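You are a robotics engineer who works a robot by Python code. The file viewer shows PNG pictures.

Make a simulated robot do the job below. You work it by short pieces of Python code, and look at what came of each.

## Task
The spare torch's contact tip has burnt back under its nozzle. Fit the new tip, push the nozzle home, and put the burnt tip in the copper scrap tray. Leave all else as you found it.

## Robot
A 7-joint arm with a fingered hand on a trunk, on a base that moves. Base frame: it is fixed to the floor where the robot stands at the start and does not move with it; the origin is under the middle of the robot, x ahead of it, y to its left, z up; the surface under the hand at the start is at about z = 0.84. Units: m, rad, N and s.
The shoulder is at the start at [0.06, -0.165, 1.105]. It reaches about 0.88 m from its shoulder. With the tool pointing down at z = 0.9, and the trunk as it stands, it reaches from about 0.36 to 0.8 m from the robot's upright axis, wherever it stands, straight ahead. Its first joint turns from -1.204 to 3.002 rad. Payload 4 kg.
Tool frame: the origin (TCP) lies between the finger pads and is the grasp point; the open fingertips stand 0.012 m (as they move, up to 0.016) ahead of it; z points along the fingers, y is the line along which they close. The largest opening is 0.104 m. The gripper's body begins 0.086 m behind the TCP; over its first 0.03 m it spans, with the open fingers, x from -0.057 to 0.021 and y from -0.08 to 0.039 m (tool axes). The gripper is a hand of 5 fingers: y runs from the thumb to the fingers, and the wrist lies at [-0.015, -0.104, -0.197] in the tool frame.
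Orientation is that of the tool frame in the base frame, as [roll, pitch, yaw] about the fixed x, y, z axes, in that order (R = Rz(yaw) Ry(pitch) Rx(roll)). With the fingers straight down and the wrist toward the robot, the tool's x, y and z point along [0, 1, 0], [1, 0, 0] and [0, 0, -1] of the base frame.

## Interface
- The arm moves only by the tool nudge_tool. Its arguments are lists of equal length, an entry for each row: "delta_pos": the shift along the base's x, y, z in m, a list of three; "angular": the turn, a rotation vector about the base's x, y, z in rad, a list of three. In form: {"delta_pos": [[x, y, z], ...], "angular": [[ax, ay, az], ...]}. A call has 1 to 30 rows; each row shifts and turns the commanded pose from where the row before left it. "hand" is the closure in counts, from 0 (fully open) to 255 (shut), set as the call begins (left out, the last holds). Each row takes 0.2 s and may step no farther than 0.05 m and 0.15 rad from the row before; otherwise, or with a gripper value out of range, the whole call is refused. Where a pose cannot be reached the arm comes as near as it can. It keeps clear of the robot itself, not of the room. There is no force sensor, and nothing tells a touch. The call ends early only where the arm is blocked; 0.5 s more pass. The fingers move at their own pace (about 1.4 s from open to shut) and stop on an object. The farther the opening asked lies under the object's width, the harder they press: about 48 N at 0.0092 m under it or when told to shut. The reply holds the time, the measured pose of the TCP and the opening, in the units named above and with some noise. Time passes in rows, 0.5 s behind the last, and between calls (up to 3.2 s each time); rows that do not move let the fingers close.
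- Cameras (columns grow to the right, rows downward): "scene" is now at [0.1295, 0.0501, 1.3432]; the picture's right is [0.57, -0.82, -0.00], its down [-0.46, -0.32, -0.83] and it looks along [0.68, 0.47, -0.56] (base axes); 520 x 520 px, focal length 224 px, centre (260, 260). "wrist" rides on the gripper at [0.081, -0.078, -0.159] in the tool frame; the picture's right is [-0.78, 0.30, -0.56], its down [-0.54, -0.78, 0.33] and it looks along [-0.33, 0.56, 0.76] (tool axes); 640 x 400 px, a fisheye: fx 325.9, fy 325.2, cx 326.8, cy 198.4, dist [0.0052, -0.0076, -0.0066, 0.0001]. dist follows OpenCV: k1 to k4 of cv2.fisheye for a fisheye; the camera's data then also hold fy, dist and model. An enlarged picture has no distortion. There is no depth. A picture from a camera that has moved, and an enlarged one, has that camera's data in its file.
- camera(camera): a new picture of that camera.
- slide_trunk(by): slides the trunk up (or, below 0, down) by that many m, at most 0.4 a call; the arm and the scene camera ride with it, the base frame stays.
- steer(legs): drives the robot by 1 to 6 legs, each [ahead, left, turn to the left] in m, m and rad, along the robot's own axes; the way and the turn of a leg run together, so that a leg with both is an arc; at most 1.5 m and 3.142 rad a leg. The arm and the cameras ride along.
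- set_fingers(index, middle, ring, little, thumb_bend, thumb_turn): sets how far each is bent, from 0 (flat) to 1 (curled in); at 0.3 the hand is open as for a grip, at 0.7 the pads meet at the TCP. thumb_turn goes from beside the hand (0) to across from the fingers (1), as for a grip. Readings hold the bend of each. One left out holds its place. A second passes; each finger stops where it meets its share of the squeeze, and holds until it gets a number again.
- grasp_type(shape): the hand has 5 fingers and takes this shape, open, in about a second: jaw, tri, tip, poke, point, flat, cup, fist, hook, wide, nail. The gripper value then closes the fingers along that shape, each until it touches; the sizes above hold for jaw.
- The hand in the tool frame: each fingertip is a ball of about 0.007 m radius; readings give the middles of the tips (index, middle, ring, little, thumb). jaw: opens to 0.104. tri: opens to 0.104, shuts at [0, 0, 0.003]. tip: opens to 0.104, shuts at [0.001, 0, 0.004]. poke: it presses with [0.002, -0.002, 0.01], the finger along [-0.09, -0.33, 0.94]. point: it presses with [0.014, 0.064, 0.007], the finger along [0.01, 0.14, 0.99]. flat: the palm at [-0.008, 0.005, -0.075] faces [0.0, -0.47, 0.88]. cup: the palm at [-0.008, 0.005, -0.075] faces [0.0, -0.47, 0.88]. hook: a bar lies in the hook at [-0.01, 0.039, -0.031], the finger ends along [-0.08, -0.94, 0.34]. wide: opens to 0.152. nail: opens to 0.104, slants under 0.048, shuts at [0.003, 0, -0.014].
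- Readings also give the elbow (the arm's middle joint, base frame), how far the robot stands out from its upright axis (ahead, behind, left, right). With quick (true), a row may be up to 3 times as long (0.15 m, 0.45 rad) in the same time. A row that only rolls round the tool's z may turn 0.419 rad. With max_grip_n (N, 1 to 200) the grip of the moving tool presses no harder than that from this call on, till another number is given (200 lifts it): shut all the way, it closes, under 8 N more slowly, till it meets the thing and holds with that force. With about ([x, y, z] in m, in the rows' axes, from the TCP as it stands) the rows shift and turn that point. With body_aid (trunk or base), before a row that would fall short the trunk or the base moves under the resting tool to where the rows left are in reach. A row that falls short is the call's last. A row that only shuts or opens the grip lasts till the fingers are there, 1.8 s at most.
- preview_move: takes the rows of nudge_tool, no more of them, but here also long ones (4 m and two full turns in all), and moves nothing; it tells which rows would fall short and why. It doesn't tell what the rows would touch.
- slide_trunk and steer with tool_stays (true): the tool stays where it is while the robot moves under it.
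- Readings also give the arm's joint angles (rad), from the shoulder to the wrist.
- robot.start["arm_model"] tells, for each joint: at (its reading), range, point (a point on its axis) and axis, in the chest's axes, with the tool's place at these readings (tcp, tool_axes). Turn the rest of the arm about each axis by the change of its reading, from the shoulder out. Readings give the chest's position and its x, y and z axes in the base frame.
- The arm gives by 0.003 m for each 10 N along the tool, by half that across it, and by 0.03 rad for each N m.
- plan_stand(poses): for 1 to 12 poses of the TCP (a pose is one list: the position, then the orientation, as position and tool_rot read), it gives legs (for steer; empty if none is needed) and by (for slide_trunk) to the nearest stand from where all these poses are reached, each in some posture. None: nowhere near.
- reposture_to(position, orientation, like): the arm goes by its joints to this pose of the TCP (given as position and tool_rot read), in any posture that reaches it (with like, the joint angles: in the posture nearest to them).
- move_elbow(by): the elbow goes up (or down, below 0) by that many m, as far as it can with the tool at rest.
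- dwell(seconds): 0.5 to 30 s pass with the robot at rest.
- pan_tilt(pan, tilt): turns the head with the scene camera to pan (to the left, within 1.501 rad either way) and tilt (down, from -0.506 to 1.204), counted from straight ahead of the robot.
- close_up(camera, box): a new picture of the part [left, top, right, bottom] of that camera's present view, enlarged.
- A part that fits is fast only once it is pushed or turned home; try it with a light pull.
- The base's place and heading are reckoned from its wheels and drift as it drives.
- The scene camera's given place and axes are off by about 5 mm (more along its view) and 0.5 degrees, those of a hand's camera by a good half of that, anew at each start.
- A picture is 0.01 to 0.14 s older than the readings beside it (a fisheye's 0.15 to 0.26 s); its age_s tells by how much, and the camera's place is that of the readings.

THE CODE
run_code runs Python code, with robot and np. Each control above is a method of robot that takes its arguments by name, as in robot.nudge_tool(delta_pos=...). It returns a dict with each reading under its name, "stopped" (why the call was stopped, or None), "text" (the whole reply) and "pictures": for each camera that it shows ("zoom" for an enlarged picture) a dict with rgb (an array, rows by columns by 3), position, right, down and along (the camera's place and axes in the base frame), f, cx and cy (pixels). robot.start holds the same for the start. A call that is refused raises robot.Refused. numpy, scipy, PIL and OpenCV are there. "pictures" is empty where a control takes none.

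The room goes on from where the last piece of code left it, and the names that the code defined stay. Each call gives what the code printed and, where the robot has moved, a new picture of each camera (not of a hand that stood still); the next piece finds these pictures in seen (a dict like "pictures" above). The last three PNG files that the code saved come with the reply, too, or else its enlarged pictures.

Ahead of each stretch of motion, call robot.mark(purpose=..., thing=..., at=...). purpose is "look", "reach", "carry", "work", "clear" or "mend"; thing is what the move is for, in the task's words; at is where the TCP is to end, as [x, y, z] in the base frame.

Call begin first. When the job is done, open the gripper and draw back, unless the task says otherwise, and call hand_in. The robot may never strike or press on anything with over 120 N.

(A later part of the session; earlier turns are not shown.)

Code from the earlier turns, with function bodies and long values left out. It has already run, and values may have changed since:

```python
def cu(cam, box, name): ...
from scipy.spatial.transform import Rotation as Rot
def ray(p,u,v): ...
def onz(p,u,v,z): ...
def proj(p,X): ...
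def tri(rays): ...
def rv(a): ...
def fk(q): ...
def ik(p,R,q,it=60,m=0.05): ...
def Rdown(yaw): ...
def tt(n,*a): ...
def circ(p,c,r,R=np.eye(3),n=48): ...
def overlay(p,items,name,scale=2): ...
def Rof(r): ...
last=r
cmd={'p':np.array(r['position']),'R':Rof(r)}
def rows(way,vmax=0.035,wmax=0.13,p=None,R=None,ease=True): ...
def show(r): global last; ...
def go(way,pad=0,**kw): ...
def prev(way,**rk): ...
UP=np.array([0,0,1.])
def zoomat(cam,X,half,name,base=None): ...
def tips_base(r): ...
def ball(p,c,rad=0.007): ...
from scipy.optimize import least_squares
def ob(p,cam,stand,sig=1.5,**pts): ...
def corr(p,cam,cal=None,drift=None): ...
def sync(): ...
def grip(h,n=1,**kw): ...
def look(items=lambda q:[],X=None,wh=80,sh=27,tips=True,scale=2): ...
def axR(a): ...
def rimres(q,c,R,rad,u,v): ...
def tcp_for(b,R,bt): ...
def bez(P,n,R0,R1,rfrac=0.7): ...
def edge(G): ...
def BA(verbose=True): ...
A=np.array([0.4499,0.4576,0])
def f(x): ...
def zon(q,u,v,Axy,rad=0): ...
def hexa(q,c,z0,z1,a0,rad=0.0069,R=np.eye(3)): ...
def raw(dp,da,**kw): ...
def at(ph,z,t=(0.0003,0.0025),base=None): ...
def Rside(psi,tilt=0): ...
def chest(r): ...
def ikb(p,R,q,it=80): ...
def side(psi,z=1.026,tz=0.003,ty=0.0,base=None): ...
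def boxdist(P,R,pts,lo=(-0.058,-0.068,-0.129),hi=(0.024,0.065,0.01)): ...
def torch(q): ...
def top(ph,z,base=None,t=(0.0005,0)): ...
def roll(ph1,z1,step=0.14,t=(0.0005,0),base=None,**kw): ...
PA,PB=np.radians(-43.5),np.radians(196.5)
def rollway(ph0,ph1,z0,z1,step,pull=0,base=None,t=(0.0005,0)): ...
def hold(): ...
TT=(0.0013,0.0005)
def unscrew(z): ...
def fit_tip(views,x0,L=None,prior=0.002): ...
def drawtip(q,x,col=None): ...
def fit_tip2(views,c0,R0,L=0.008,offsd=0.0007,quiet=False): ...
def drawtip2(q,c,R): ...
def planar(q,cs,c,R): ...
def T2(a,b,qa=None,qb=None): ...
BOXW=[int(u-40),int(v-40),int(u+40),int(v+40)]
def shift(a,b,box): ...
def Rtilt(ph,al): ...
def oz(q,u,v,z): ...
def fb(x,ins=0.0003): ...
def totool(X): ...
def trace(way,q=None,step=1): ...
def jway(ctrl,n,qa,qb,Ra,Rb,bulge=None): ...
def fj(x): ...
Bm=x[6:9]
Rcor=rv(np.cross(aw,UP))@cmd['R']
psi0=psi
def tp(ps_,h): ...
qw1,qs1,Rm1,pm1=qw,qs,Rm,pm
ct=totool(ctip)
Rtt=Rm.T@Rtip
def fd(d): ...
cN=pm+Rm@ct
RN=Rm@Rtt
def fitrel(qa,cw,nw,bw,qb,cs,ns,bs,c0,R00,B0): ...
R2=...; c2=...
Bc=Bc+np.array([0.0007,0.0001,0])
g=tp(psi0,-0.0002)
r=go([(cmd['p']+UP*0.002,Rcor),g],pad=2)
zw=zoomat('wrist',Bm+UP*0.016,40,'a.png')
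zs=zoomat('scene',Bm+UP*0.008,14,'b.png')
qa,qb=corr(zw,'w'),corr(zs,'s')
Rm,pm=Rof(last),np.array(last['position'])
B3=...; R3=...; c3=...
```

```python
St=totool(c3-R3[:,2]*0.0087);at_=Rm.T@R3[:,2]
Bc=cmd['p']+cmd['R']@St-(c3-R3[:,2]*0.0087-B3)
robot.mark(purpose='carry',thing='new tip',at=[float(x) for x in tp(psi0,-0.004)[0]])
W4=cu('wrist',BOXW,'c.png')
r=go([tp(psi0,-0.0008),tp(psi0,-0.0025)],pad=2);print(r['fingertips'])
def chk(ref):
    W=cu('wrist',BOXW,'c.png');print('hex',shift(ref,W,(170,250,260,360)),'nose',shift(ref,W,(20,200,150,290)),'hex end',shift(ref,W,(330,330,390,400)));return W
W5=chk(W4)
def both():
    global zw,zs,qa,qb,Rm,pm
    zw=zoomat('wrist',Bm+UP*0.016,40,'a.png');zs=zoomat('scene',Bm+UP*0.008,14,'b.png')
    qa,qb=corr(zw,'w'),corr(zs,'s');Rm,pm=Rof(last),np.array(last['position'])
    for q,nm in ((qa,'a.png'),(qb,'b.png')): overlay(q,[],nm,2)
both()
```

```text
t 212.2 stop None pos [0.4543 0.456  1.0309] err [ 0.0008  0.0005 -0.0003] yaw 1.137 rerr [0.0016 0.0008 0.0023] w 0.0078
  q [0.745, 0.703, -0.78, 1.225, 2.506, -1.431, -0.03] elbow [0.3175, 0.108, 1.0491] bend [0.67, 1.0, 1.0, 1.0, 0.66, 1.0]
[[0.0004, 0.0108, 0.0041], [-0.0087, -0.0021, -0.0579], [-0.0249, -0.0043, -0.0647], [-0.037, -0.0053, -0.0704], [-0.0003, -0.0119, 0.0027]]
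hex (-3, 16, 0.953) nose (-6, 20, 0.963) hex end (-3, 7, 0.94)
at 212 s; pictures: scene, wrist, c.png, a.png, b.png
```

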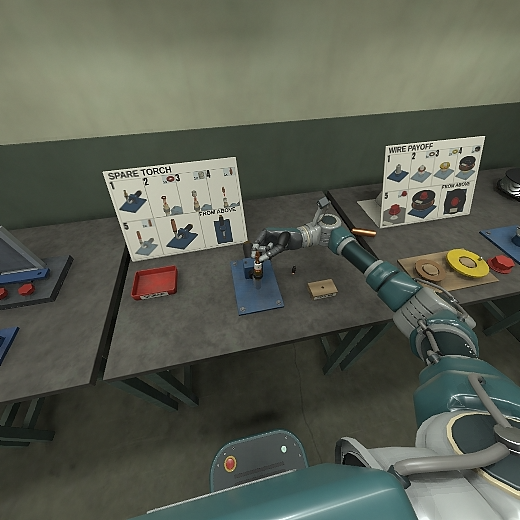

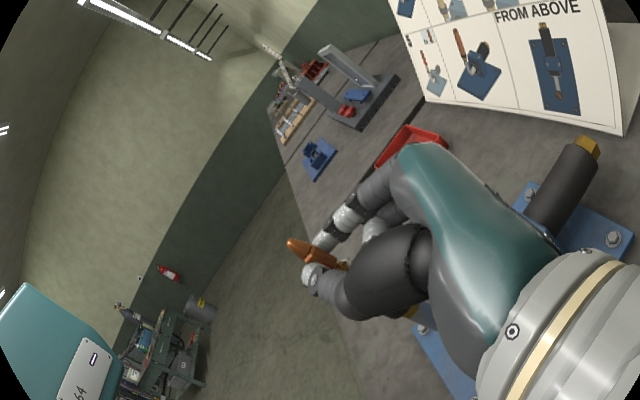

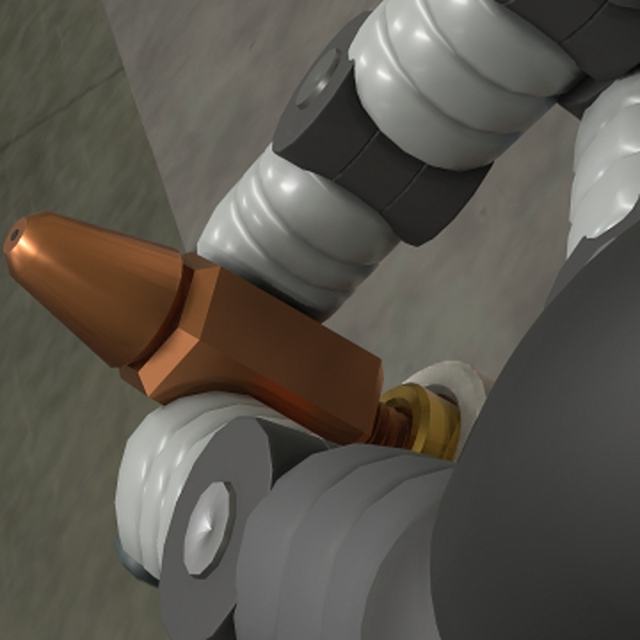

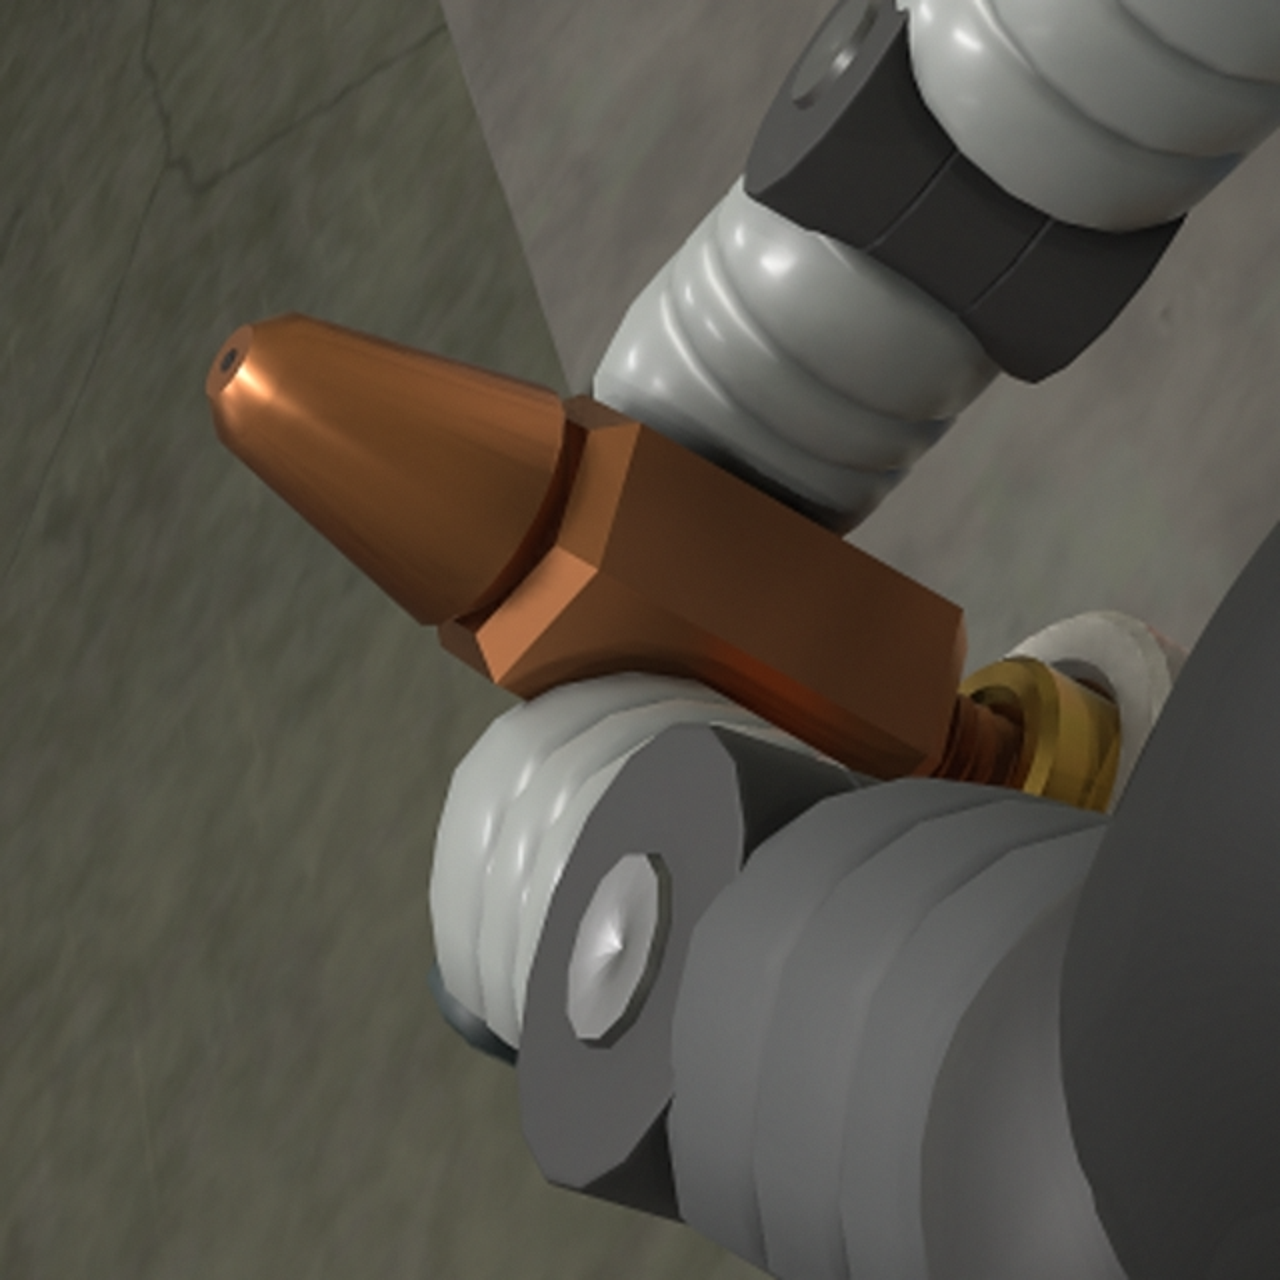

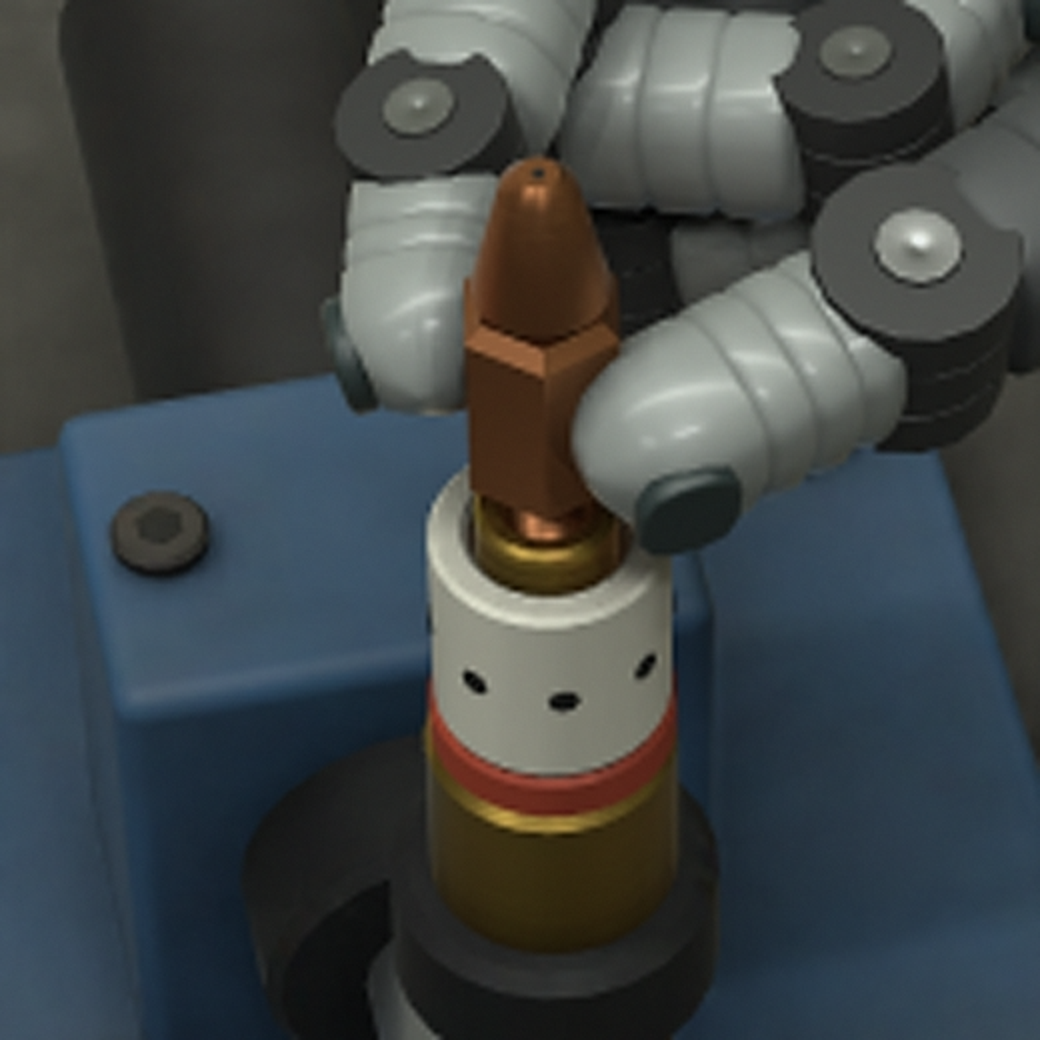

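```python
c4,R4,B4=fitrel(qa,[(5,1,642,425),(5,0,961,611),(4,1,598,570),(4,0,919,756),(3,1,497,683),(0,1,587,395)],(229,358),(969,766),
  qb,[(2,1,546,375),(2,0,548,516),(1,1,467,347),(1,0,473,487)],(538,174),(546,498),pm+Rm@ct,Rm@Rtt,Bm)
print('tool: c',totool(c4),'axis',Rm.T@R4[:,2])
```

```text
res [-0.4 -1.   0.5  0.  -0.7 -0.   2.4  0.8 -1.5  0.2 -1.1 -0.7  0.5  0.2
  0.   0.4 -0.5  0.6  0.5  1.3 -0.3 -0.6 -0.1  0.5  0.2 -0.5 -0.4 -0.6
  0.9 -1.7  0.2  0.1  0.8 -0.5]
c-bore [-0.0003 -0.0004  0.0057] stub-bore [-0.0003 -0.0004 -0.003 ] axis [-0.0021  0.0099  0.9999] bore [0.4499 0.459  1.0148] off [ 0.0009 -0.0017  0.0002] az 69.4
tool: c [-0.0103  0.0007  0.0055] axis [ 0.9998 -0.0196 -0.0018]
at 212 s; pictures: none, as the robot has not moved
```

```python
St=np.array([-0.0172,0.0006,0.0042]);Bc=cmd['p']+cmd['R']@St+UP*0.003;print(Bc)
angs=np.linspace(155,25,17)[1:]
way=[tp(psi0,-0.0038)]+[tp(np.radians(a),-0.0040-0.0005*(155-a)/130) for a in angs]
dp,da,_,_=rows(way,wmax=0.149);t=robot.preview_move(delta_pos=dp,angular=da)['text'];print(len(dp),t[:60]);assert t.startswith('every')
robot.mark(purpose='work',thing='new tip',at=[float(x) for x in way[-1][0]])
r=go(way,pad=1,wmax=0.149,max_grip_n=10);print(r['fingertips'])
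W6=chk(W5)
both()
```

```text
[0.4498 0.4573 1.017 ]
17 every row is in reach
fingertips at the last pose, as now be
t 216.0 stop None pos [0.4449 0.4554 1.029 ] err [-0.0012 -0.0003 -0.0007] yaw -1.135 rerr [-0.001   0.0044 -0.0007] w 0.0053
  q [0.038, 0.222, -0.778, 2.147, 1.862, 1.447, -0.429] elbow [0.1151, 0.192, 0.9019] bend [0.65, 1.0, 1.0, 1.0, 0.67, 1.0]
[[0.0006, 0.0109, 0.0052], [-0.0087, -0.0021, -0.0579], [-0.0249, -0.0043, -0.0647], [-0.037, -0.0053, -0.0704], [0.0, -0.0108, 0.0035]]
hex (-3, -15, 0.836) nose (0, -15, 0.678) hex end (-8, -14, 0.979)
at 216 s; pictures: scene, wrist, c.png, a.png, b.png
```

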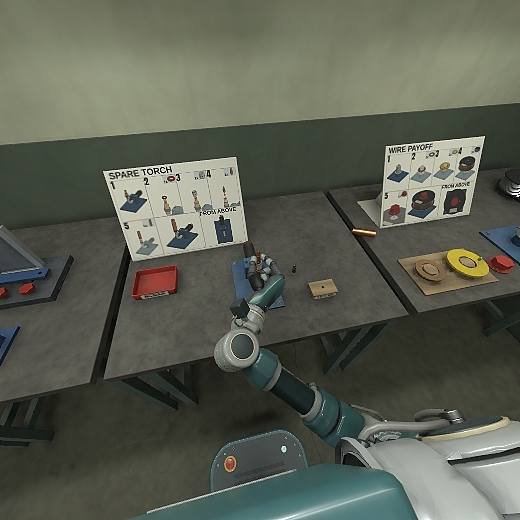

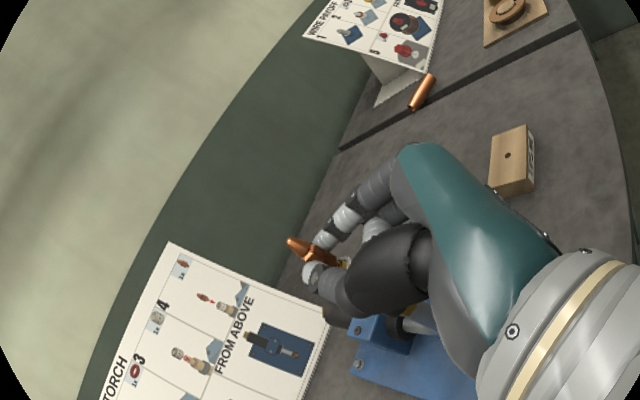

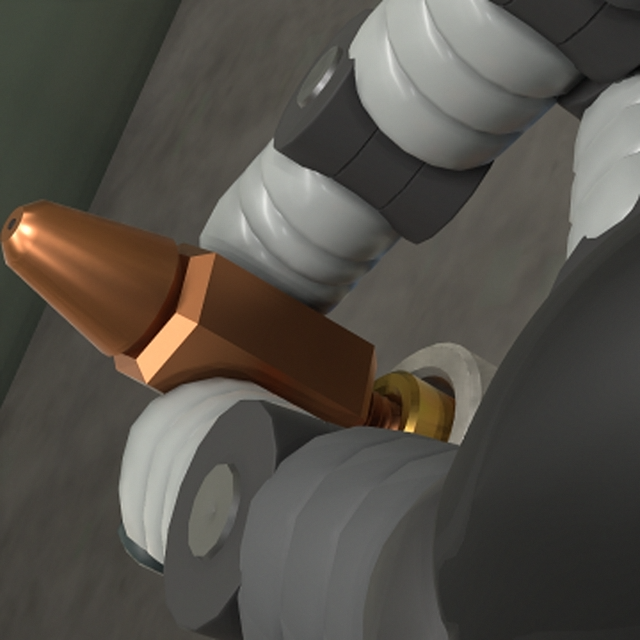

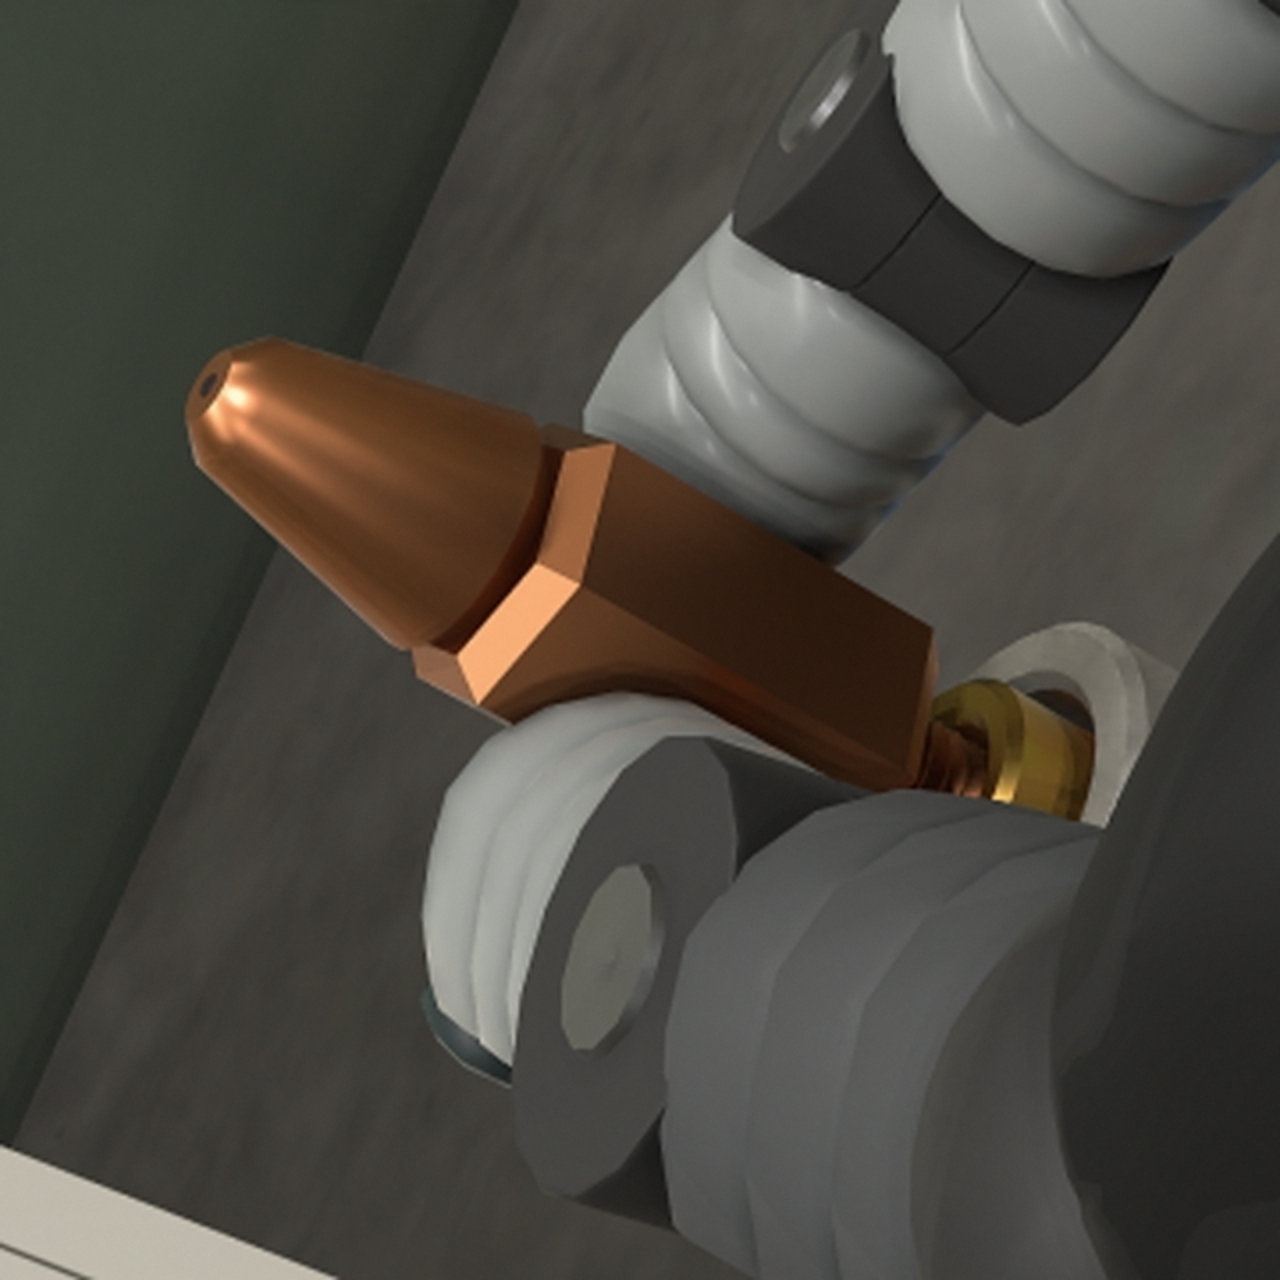

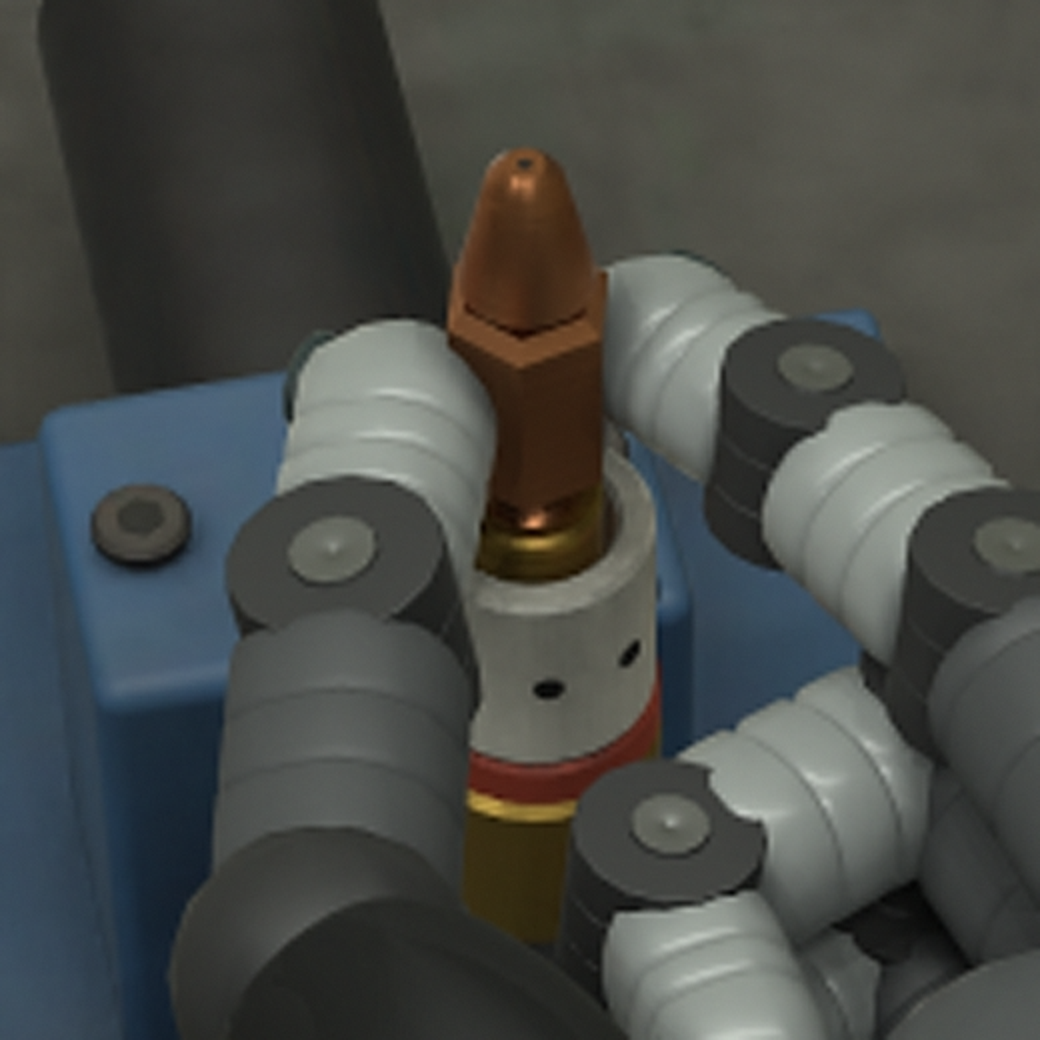

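```python
def tl(q,u,v,dx,Rm_,pm_):
    X=oz(q,u,v,pm_[2]+dx);return Rm_.T@(X-pm_)
print('DIP centre',tl(qs1,810,225,-0.001,Rm1,pm1),'edge',tl(qs1,812,268,-0.001,Rm1,pm1))
print('DIP centre now',tl(qb,670,825,-0.001,Rm,pm),'edge',tl(qb,670,762,-0.001,Rm,pm),'phalanx',tl(qb,800,705,-0.004,Rm,pm))
print(TT,np.degrees([PA,PB]))
print(np.degrees(np.arctan2(*(np.array(qb['position'])-A)[[1,0]])))
```

```text
DIP centre [-0.0011 -0.0011 -0.0407] edge [-0.0011 -0.0053 -0.0339]
DIP centre now [-0.0016 -0.0021 -0.0397] edge [-0.0015 -0.0003 -0.034 ] phalanx [-0.0041  0.0116 -0.0294]
(0.0013, 0.0005) [-43.5 196.5]
-171.0798930667644
at 216 s; pictures: none, as the robot has not moved
```

```python
CR=np.array(last['chest axes']).T;Cp=np.array(last['chest position'])
def piv(ps_,tilt,z,tz=0.004):
    R=Rside(ps_,tilt);f=tilt/(np.pi/2)
    return (A+UP*z-R@np.array([TT[0]*f,TT[1],tz]),R,0.05)
ZT=1.0164+0.0053+0.0115;print('top TCP z',ZT)
def side2top(ps0,ps1,n,z0,z1,ex=1.0):
    return [piv(ps0+(ps1-ps0)*(k/n)**ex,np.pi/2*k/n,z0+(z1-z0)*k/n) for k in range(1,n+1)]
for ps1,n in ((25,11),(65,12),(105,15),(135,17)):
    w=side2top(np.radians(25),np.radians(ps1),n,1.030,ZT-0.004)
    print('ps1',ps1);qe=trace(w,step=5)
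    w2=w+rollway(np.radians(ps1-90),np.radians(184.4),ZT,ZT,0.8,t=TT)+rollway(np.radians(184.4),np.radians(-55.6),ZT,ZT,0.8,t=TT)
    prev(w2,wmax=1.0)
```

```text
top TCP z 1.0332000000000001
ps1 25
0 [ 0.05  0.18 -0.74  2.19  1.95  1.47 -0.63] True elbow [0.11 0.2  0.9 ]
5 [ 0.23 -0.27 -0.46  2.2   2.1   1.85 -1.61] True elbow [0.12 0.36 0.92]
7 [ 0.37 -0.35 -0.32  2.07  1.99  1.96 -1.9 ] False elbow [0.15 0.4  0.95]
8 [ 0.44 -0.35 -0.24  1.98  1.89  1.96 -2.05] False elbow [0.17 0.4  0.96]
9 [ 0.52 -0.35 -0.15  1.9   1.79  1.96 -2.18] False elbow [0.19 0.41 0.97]
10 [ 0.6  -0.35 -0.06  1.8   1.68  1.96 -2.3 ] False elbow [0.21 0.42 0.99]
23 would fall short: row 7, 8, 9, 10, 11, 12, 13, 14, 15, 16, 17, 18, 19, 20, 21, 22, 23 (row 7: the arm would meet the robot's body; short by 0.0 m and 0.07 rad; another posture of the arm reaches the last pose; with body_aid the robot looks for a place from which the rows are in reach)
fingertips at the last pose, as now bent (base frame): [[0.456, 0.45, 1.028], [0.441, 0.455, 1.091], [0.426, 0.447, 1.098], [0.415, 0.441, 1.103], [0.442, 0.467, 1.03]]
ps1 65
0 [ 0.04  0.23 -0.74  2.21  2.    1.43 -0.61] True elbow [0.11 0.19 0.9 ]
5 [ 0.19 -0.01 -0.42  2.37  2.55  1.75 -1.66] True elbow [0.14 0.28 0.91]
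9 [ 0.4  -0.35 -0.21  2.18  2.33  1.95 -2.47] False elbow [0.16 0.4  0.95]
10 [ 0.44 -0.35 -0.19  2.12  2.25  1.96 -2.62] False elbow [0.17 0.4  0.96]
11 [ 0.48 -0.35 -0.18  2.05  2.17  1.96 -2.75] False elbow [0.18 0.41 0.96]
23 would fall short: row 10, 11, 12, 13, 14, 15, 16, 17, 18, 19, 20, 21, 22, 23 (row 10: the arm would meet the robot's body; short by 0.001 m and 0.122 rad; another posture of the arm reaches the last pose; with body_aid the robot looks for a place from which the rows are in reach)
fingertips at the last pose, as now bent (base frame): [[0.456, 0.449, 1.028], [0.441, 0.455, 1.091], [0.426, 0.447, 1.098], [0.416, 0.441, 1.103], [0.442, 0.467, 1.03]]
ps1 105
0 [ 0.03  0.27 -0.74  2.22  2.01  1.4  -0.57] True elbow [0.11 0.17 0.91]
5 [-0.03 -0.29 -0.11  2.44  2.81  1.32 -2.08] False elbow [0.04 0.34 0.91]
6 [ 0.06 -0.35 -0.03  2.44  2.81  1.46 -2.3 ] False elbow [0.06 0.36 0.92]
7 [ 0.16 -0.35  0.03  2.42  2.81  1.59 -2.49] False elbow [0.09 0.37 0.92]
8 [ 0.24 -0.35  0.07  2.39  2.81  1.7  -2.64] False elbow [0.12 0.38 0.93]
9 [ 0.31 -0.35  0.08  2.35  2.81  1.79 -2.76] False elbow [0.14 0.39 0.94]
10 [ 0.37 -0.35  0.07  2.31  2.81  1.86 -2.86] False elbow [0.15 0.39 0.95]
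11 [ 0.41 -0.35  0.04  2.27  2.81  1.93 -2.93] False elbow [0.16 0.4  0.95]
12 [ 0.44 -0.28 -0.03  2.24  2.81  1.96 -2.95] False elbow [0.18 0.38 0.95]
13 [ 0.47 -0.2  -0.09  2.21  2.81  1.96 -2.95] False elbow [0.2  0.36 0.95]
14 [ 0.49 -0.13 -0.17  2.2   2.81  1.96 -2.95] False elbow [0.22 0.34 0.95]
25 would fall short: row 7, 8, 9, 10, 11, 12, 13, 14, 15, 16, 17, 18, 19, 20, 21, 22, 23, 24, 25 (row 7: the arm would meet the robot's body; short by 0.0 m and 0.07 rad; another posture of the arm reaches the last pose; with body_aid the robot looks for a place from which the rows are in reach)
fingertips at the last pose, as now bent (base frame): [[0.456, 0.45, 1.028], [0.441, 0.455, 1.091], [0.426, 0.447, 1.098], [0.415, 0.441, 1.103], [0.442, 0.467, 1.03]]
ps1 135
0 [ 0.03  0.29 -0.74  2.22  2.02  1.38 -0.55] True elbow [0.12 0.17 0.91]
4 [ 0.04  0.43 -0.43  2.44  2.81  1.28 -1.21] False elbow [0.14 0.12 0.92]
5 [-0.05 -0.35  0.12  2.46  2.81  1.2  -2.47] False elbow [0.03 0.35 0.92]
6 [ 0.12 -0.35  0.2   2.46  2.81  1.49 -2.61] False elbow [0.08 0.36 0.92]
7 [ 0.3  -0.35  0.34  2.46  2.81  1.67 -2.87] False elbow [0.13 0.38 0.94]
8 [ 0.37 -0.35  0.36  2.43  2.81  1.78 -2.95] False elbow [0.15 0.39 0.94]
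9 [ 0.4  -0.35  0.34  2.39  2.81  1.86 -2.95] False elbow [0.16 0.39 0.95]
10 [ 0.42 -0.35  0.31  2.34  2.81  1.92 -2.95] False elbow [0.17 0.39 0.95]
11 [ 0.44 -0.35  0.27  2.29  2.81  1.96 -2.95] False elbow [0.17 0.4  0.96]
12 [ 0.46 -0.33  0.22  2.26  2.81  1.96 -2.95] False elbow [0.18 0.39 0.96]
13 [ 0.47 -0.25  0.16  2.26  2.81  1.96 -2.95] False elbow [0.19 0.37 0.95]
14 [ 0.47 -0.18  0.1   2.26  2.81  1.96 -2.95] False elbow [0.2  0.35 0.95]
15 [ 0.46 -0.1   0.04  2.28  2.81  1.96 -2.95] False elbow [0.21 0.33 0.94]
16 [ 0.46 -0.02 -0.02  2.31  2.81  1.96 -2.95] False elbow [0.22 0.3  0.94]
27 would fall short: row 6, 7, 8, 9, 10, 11, 12, 13, 14, 15, 16, 17, 18, 19, 20 (row 6: joint 5 at its end (1 is at the shoulder); short by 0.001 m and 0.14 rad; another posture of the arm reaches the last pose; with body_aid the robot looks for a place from which the rows are in reach)
fingertips at the last pose, as now bent (base frame): [[0.456, 0.45, 1.028], [0.441, 0.455, 1.091], [0.426, 0.447, 1.098], [0.416, 0.441, 1.103], [0.443, 0.467, 1.03]]
at 216 s; pictures: scene, wrist
```

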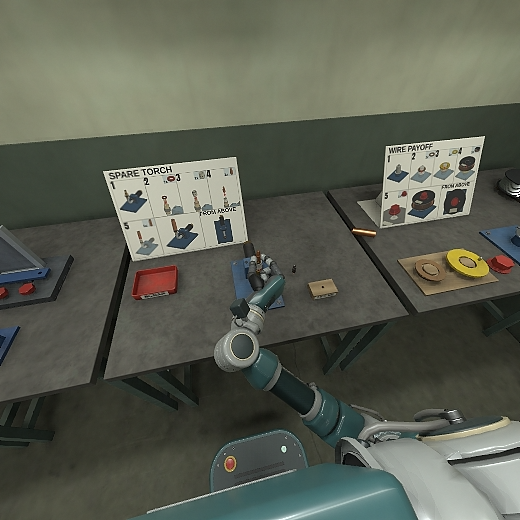

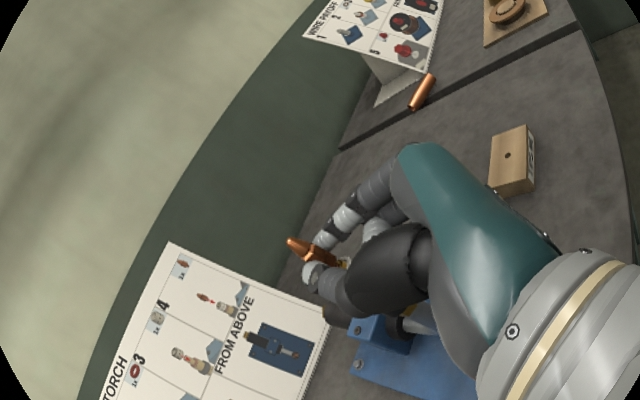

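```python
def resample(fun,wmax=0.146,N=400):
    P=[fun(t) for t in np.linspace(0,1,N+1)]
    L=np.r_[0,np.cumsum([max(np.linalg.norm(Rot.from_matrix(P[i+1][1]@P[i][1].T).as_rotvec())/wmax,np.linalg.norm(P[i+1][0]-P[i][0])/0.04) for i in range(N)])]
    n=int(np.ceil(L[-1]));return [fun(np.interp(L[-1]*k/n,L,np.linspace(0,1,N+1))) for k in range(1,n+1)]
def sm(x): x=np.clip(x,0,1);return x*x*(3-2*x)
def up_path(ps0,psm,ps1,z0,z1):
    def fun(t):
        ps_=ps0+(ps1-ps0)*t;u=np.clip((ps_-psm)/(ps1-psm),0,1);f=0.5*u+0.5*sm(u)
        return piv(np.radians(ps_),np.pi/2*f,z0+(z1-z0)*f)
    return resample(fun)
for psm,ps1 in ((90,170),(100,180),(105,195),(115,200)):
    w=up_path(25,psm,ps1,1.030,ZT-0.004);print(psm,ps1,len(w));trace(w,step=6)
    w2=w[1::2]+[w[-1]]+rollway(np.radians(ps1-90),np.radians(184.4),ZT,ZT,0.8,t=TT)+rollway(np.radians(184.4),np.radians(-55.6),ZT,ZT,0.8,t=TT)
    prev(w2,wmax=1.0)
```

```text
90 170 23
0 [ 0.03  0.34 -0.77  2.19  1.96  1.33 -0.4 ] True elbow [0.12 0.15 0.91]
6 [ 0.03  0.98 -0.59  2.19  2.29  0.38  0.07] True elbow [ 0.18 -0.01  1.04]
12 [ 0.8   1.2  -1.04  1.96  2.01 -0.43  0.43] True elbow [ 0.27 -0.02  1.15]
18 [ 1.17  1.02 -1.15  1.91  1.62 -1.    0.26] True elbow [0.33 0.03 1.17]
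22 [ 1.24  0.96 -1.18  1.96  1.51 -1.11 -0.11] True elbow [0.34 0.05 1.18]
21 every row is in reach
fingertips at the last pose, as now bent (base frame): [[0.456, 0.449, 1.028], [0.441, 0.455, 1.091], [0.426, 0.447, 1.098], [0.416, 0.441, 1.103], [0.443, 0.467, 1.03]]
100 180 24
0 [ 0.03  0.35 -0.77  2.19  1.96  1.33 -0.4 ] True elbow [0.12 0.15 0.91]
6 [ 0.03  0.98 -0.58  2.18  2.29  0.37  0.08] True elbow [ 0.18 -0.01  1.04]
12 [ 0.42  0.99 -0.53  1.85  2.02 -0.71  0.32] True elbow [0.25 0.01 1.07]
18 [ 0.9   0.89 -0.78  1.8   1.67 -1.22  0.11] True elbow [0.32 0.06 1.11]
23 [ 1.02  0.85 -0.87  1.89  1.53 -1.32 -0.35] True elbow [0.34 0.08 1.12]
22 every row is in reach
fingertips at the last pose, as now bent (base frame): [[0.456, 0.45, 1.028], [0.441, 0.455, 1.091], [0.426, 0.447, 1.098], [0.416, 0.441, 1.103], [0.443, 0.467, 1.03]]
105 195 25
0 [ 0.03  0.35 -0.76  2.2   1.96  1.32 -0.4 ] True elbow [0.12 0.15 0.91]
6 [ 0.03  0.98 -0.57  2.18  2.28  0.34  0.1 ] True elbow [ 0.18 -0.01  1.04]
12 [ 0.39  0.89 -0.45  1.77  2.07 -0.86  0.24] True elbow [0.24 0.03 1.04]
18 [ 0.88  0.8  -0.71  1.66  1.78 -1.35 -0.04] True elbow [0.33 0.08 1.09]
24 [ 1.02  0.77 -0.83  1.78  1.64 -1.45 -0.64] True elbow [0.35 0.1  1.12]
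21 every row is in reach
fingertips at the last pose, as now bent (base frame): [[0.456, 0.449, 1.028], [0.441, 0.455, 1.091], [0.426, 0.447, 1.098], [0.415, 0.441, 1.103], [0.442, 0.467, 1.03]]
115 200 26
0 [ 0.03  0.35 -0.76  2.19  1.96  1.32 -0.4 ] True elbow [0.12 0.15 0.91]
6 [ 0.03  0.98 -0.58  2.18  2.28  0.35  0.09] True elbow [ 0.18 -0.01  1.04]
12 [ 0.35  0.8  -0.37  1.69  2.14 -0.96  0.19] True elbow [0.24 0.05 1.02]
18 [ 0.85  0.75 -0.66  1.56  1.85 -1.43 -0.07] True elbow [0.33 0.1  1.08]
24 [ 1.01  0.74 -0.8   1.73  1.66 -1.5  -0.6 ] True elbow [0.35 0.11 1.11]
25 [ 1.02  0.74 -0.81  1.74  1.66 -1.5  -0.73] True elbow [0.35 0.11 1.11]
22 every row is in reach
fingertips at the last pose, as now bent (base frame): [[0.456, 0.449, 1.028], [0.441, 0.455, 1.091], [0.426, 0.447, 1.098], [0.416, 0.441, 1.103], [0.443, 0.467, 1.03]]
at 216 s; pictures: scene, wrist
```

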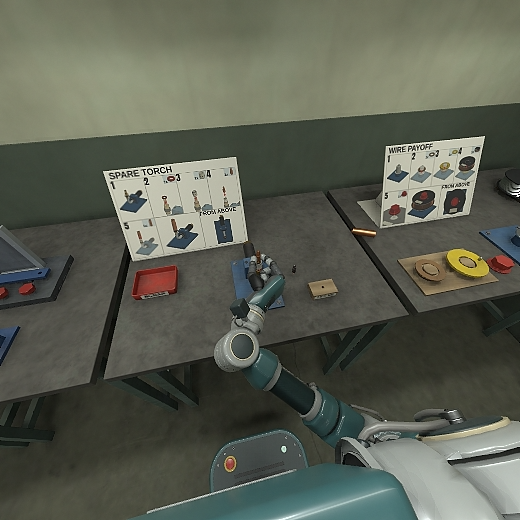

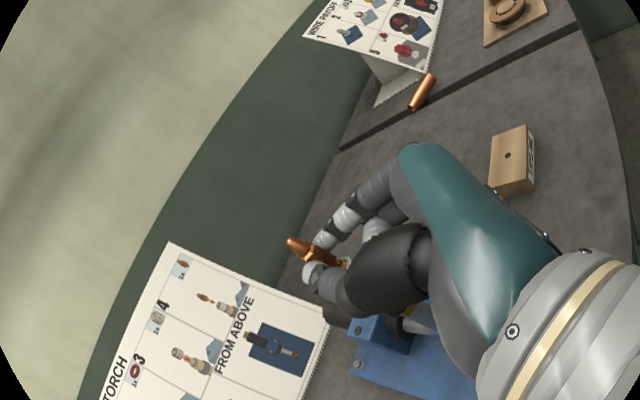

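```python
w=hold()+up_path(25,90,170,1.030,ZT-0.004)+rollway(np.radians(80),np.radians(184.4),ZT,ZT,0.33,t=TT)
dp,da,_,_=rows(w,wmax=0.42);print(len(dp),np.round([np.linalg.norm(a) for a in da],3))
t=robot.preview_move(delta_pos=dp,angular=da)['text'];print(t[:60]);assert t.startswith('every') and len(dp)<=30
robot.mark(purpose='reach',thing='new tip',at=[float(x) for x in w[-1][0]])
r=go(w,wmax=0.42,hand=170);print(r['fingertips'])
pw,ps=look(lambda q: hexa(q,A,1.0217,1.0386,np.radians(4.4)),X=A+UP*1.033,wh=55,sh=20,tips=True)
```

```text
30 [0.    0.145 0.141 0.141 0.141 0.141 0.141 0.141 0.141 0.141 0.141 0.141
 0.141 0.141 0.141 0.141 0.141 0.141 0.141 0.141 0.141 0.141 0.141 0.141
 0.304 0.304 0.304 0.304 0.304 0.304]
every row is in reach
fingertips at the last pose, as now be
t 223.5 stop None pos [0.4494 0.4608 1.0337] err [-0.0009  0.0019  0.0005] yaw -3.065 rerr [0.0029 0.0008 0.    ] w 0.0357
  q [1.459, 0.515, -1.415, 1.351, 2.054, -1.918, -1.925] elbow [0.4033, 0.1959, 1.2107] bend [0.56, 0.93, 0.95, 0.96, 0.56, 1.0]
[[0.0004, 0.0253, 0.004], [-0.0087, -0.0037, -0.0481], [-0.0249, -0.0066, -0.0563], [-0.0362, -0.0075, -0.061], [0.0001, -0.0245, 0.0031]]
at 223 s; pictures: scene, wrist, a.png, b.png
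```

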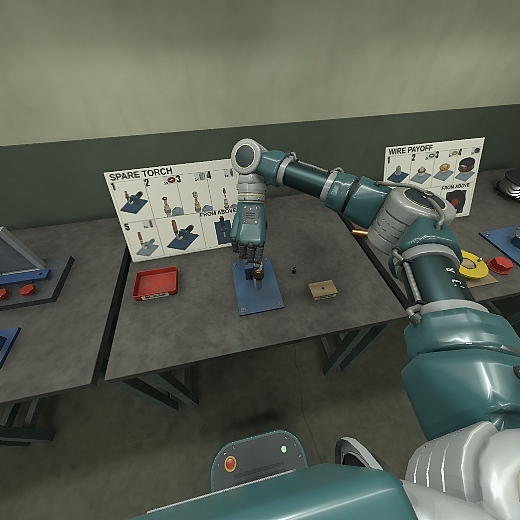

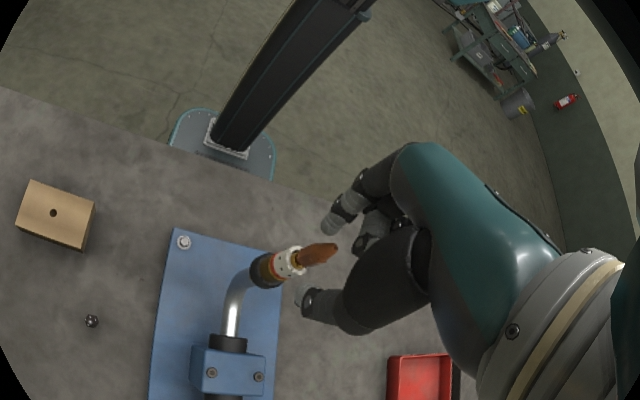

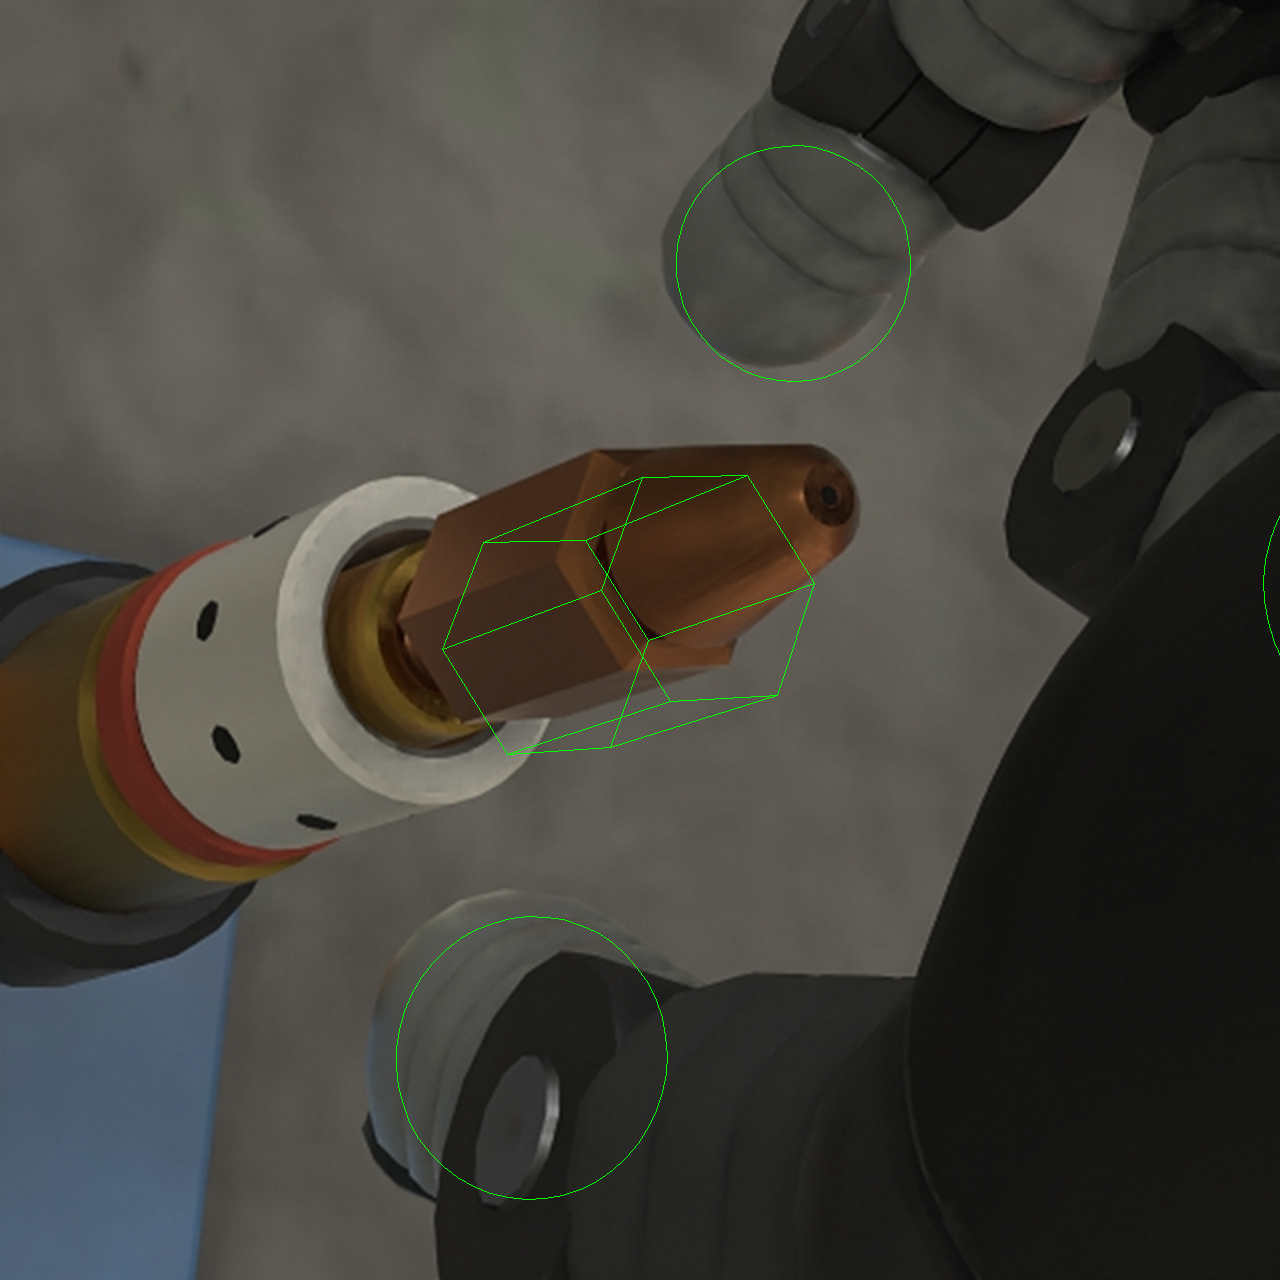

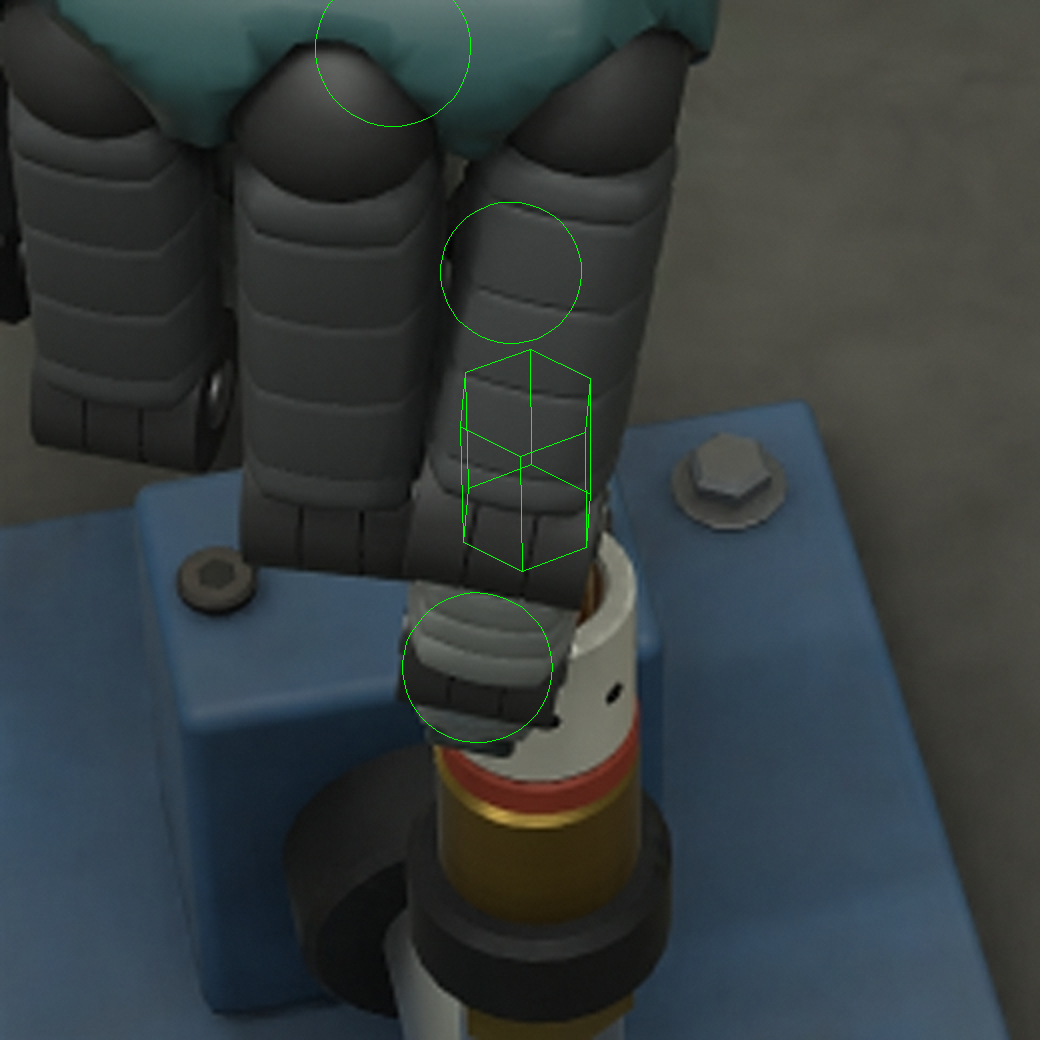

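```python
pw,ps=look(lambda q: hexa(q,A,1.0217,1.0386,np.radians(4.4)),X=A+UP*1.033,wh=55,sh=20,tips=True)
qw=corr(pw,'w');print(pw['position'],pw.get('age_s'))
```

```text
[0.5335 0.3845 1.193 ] 0.197
at 223 s; pictures: a.png, b.png
```

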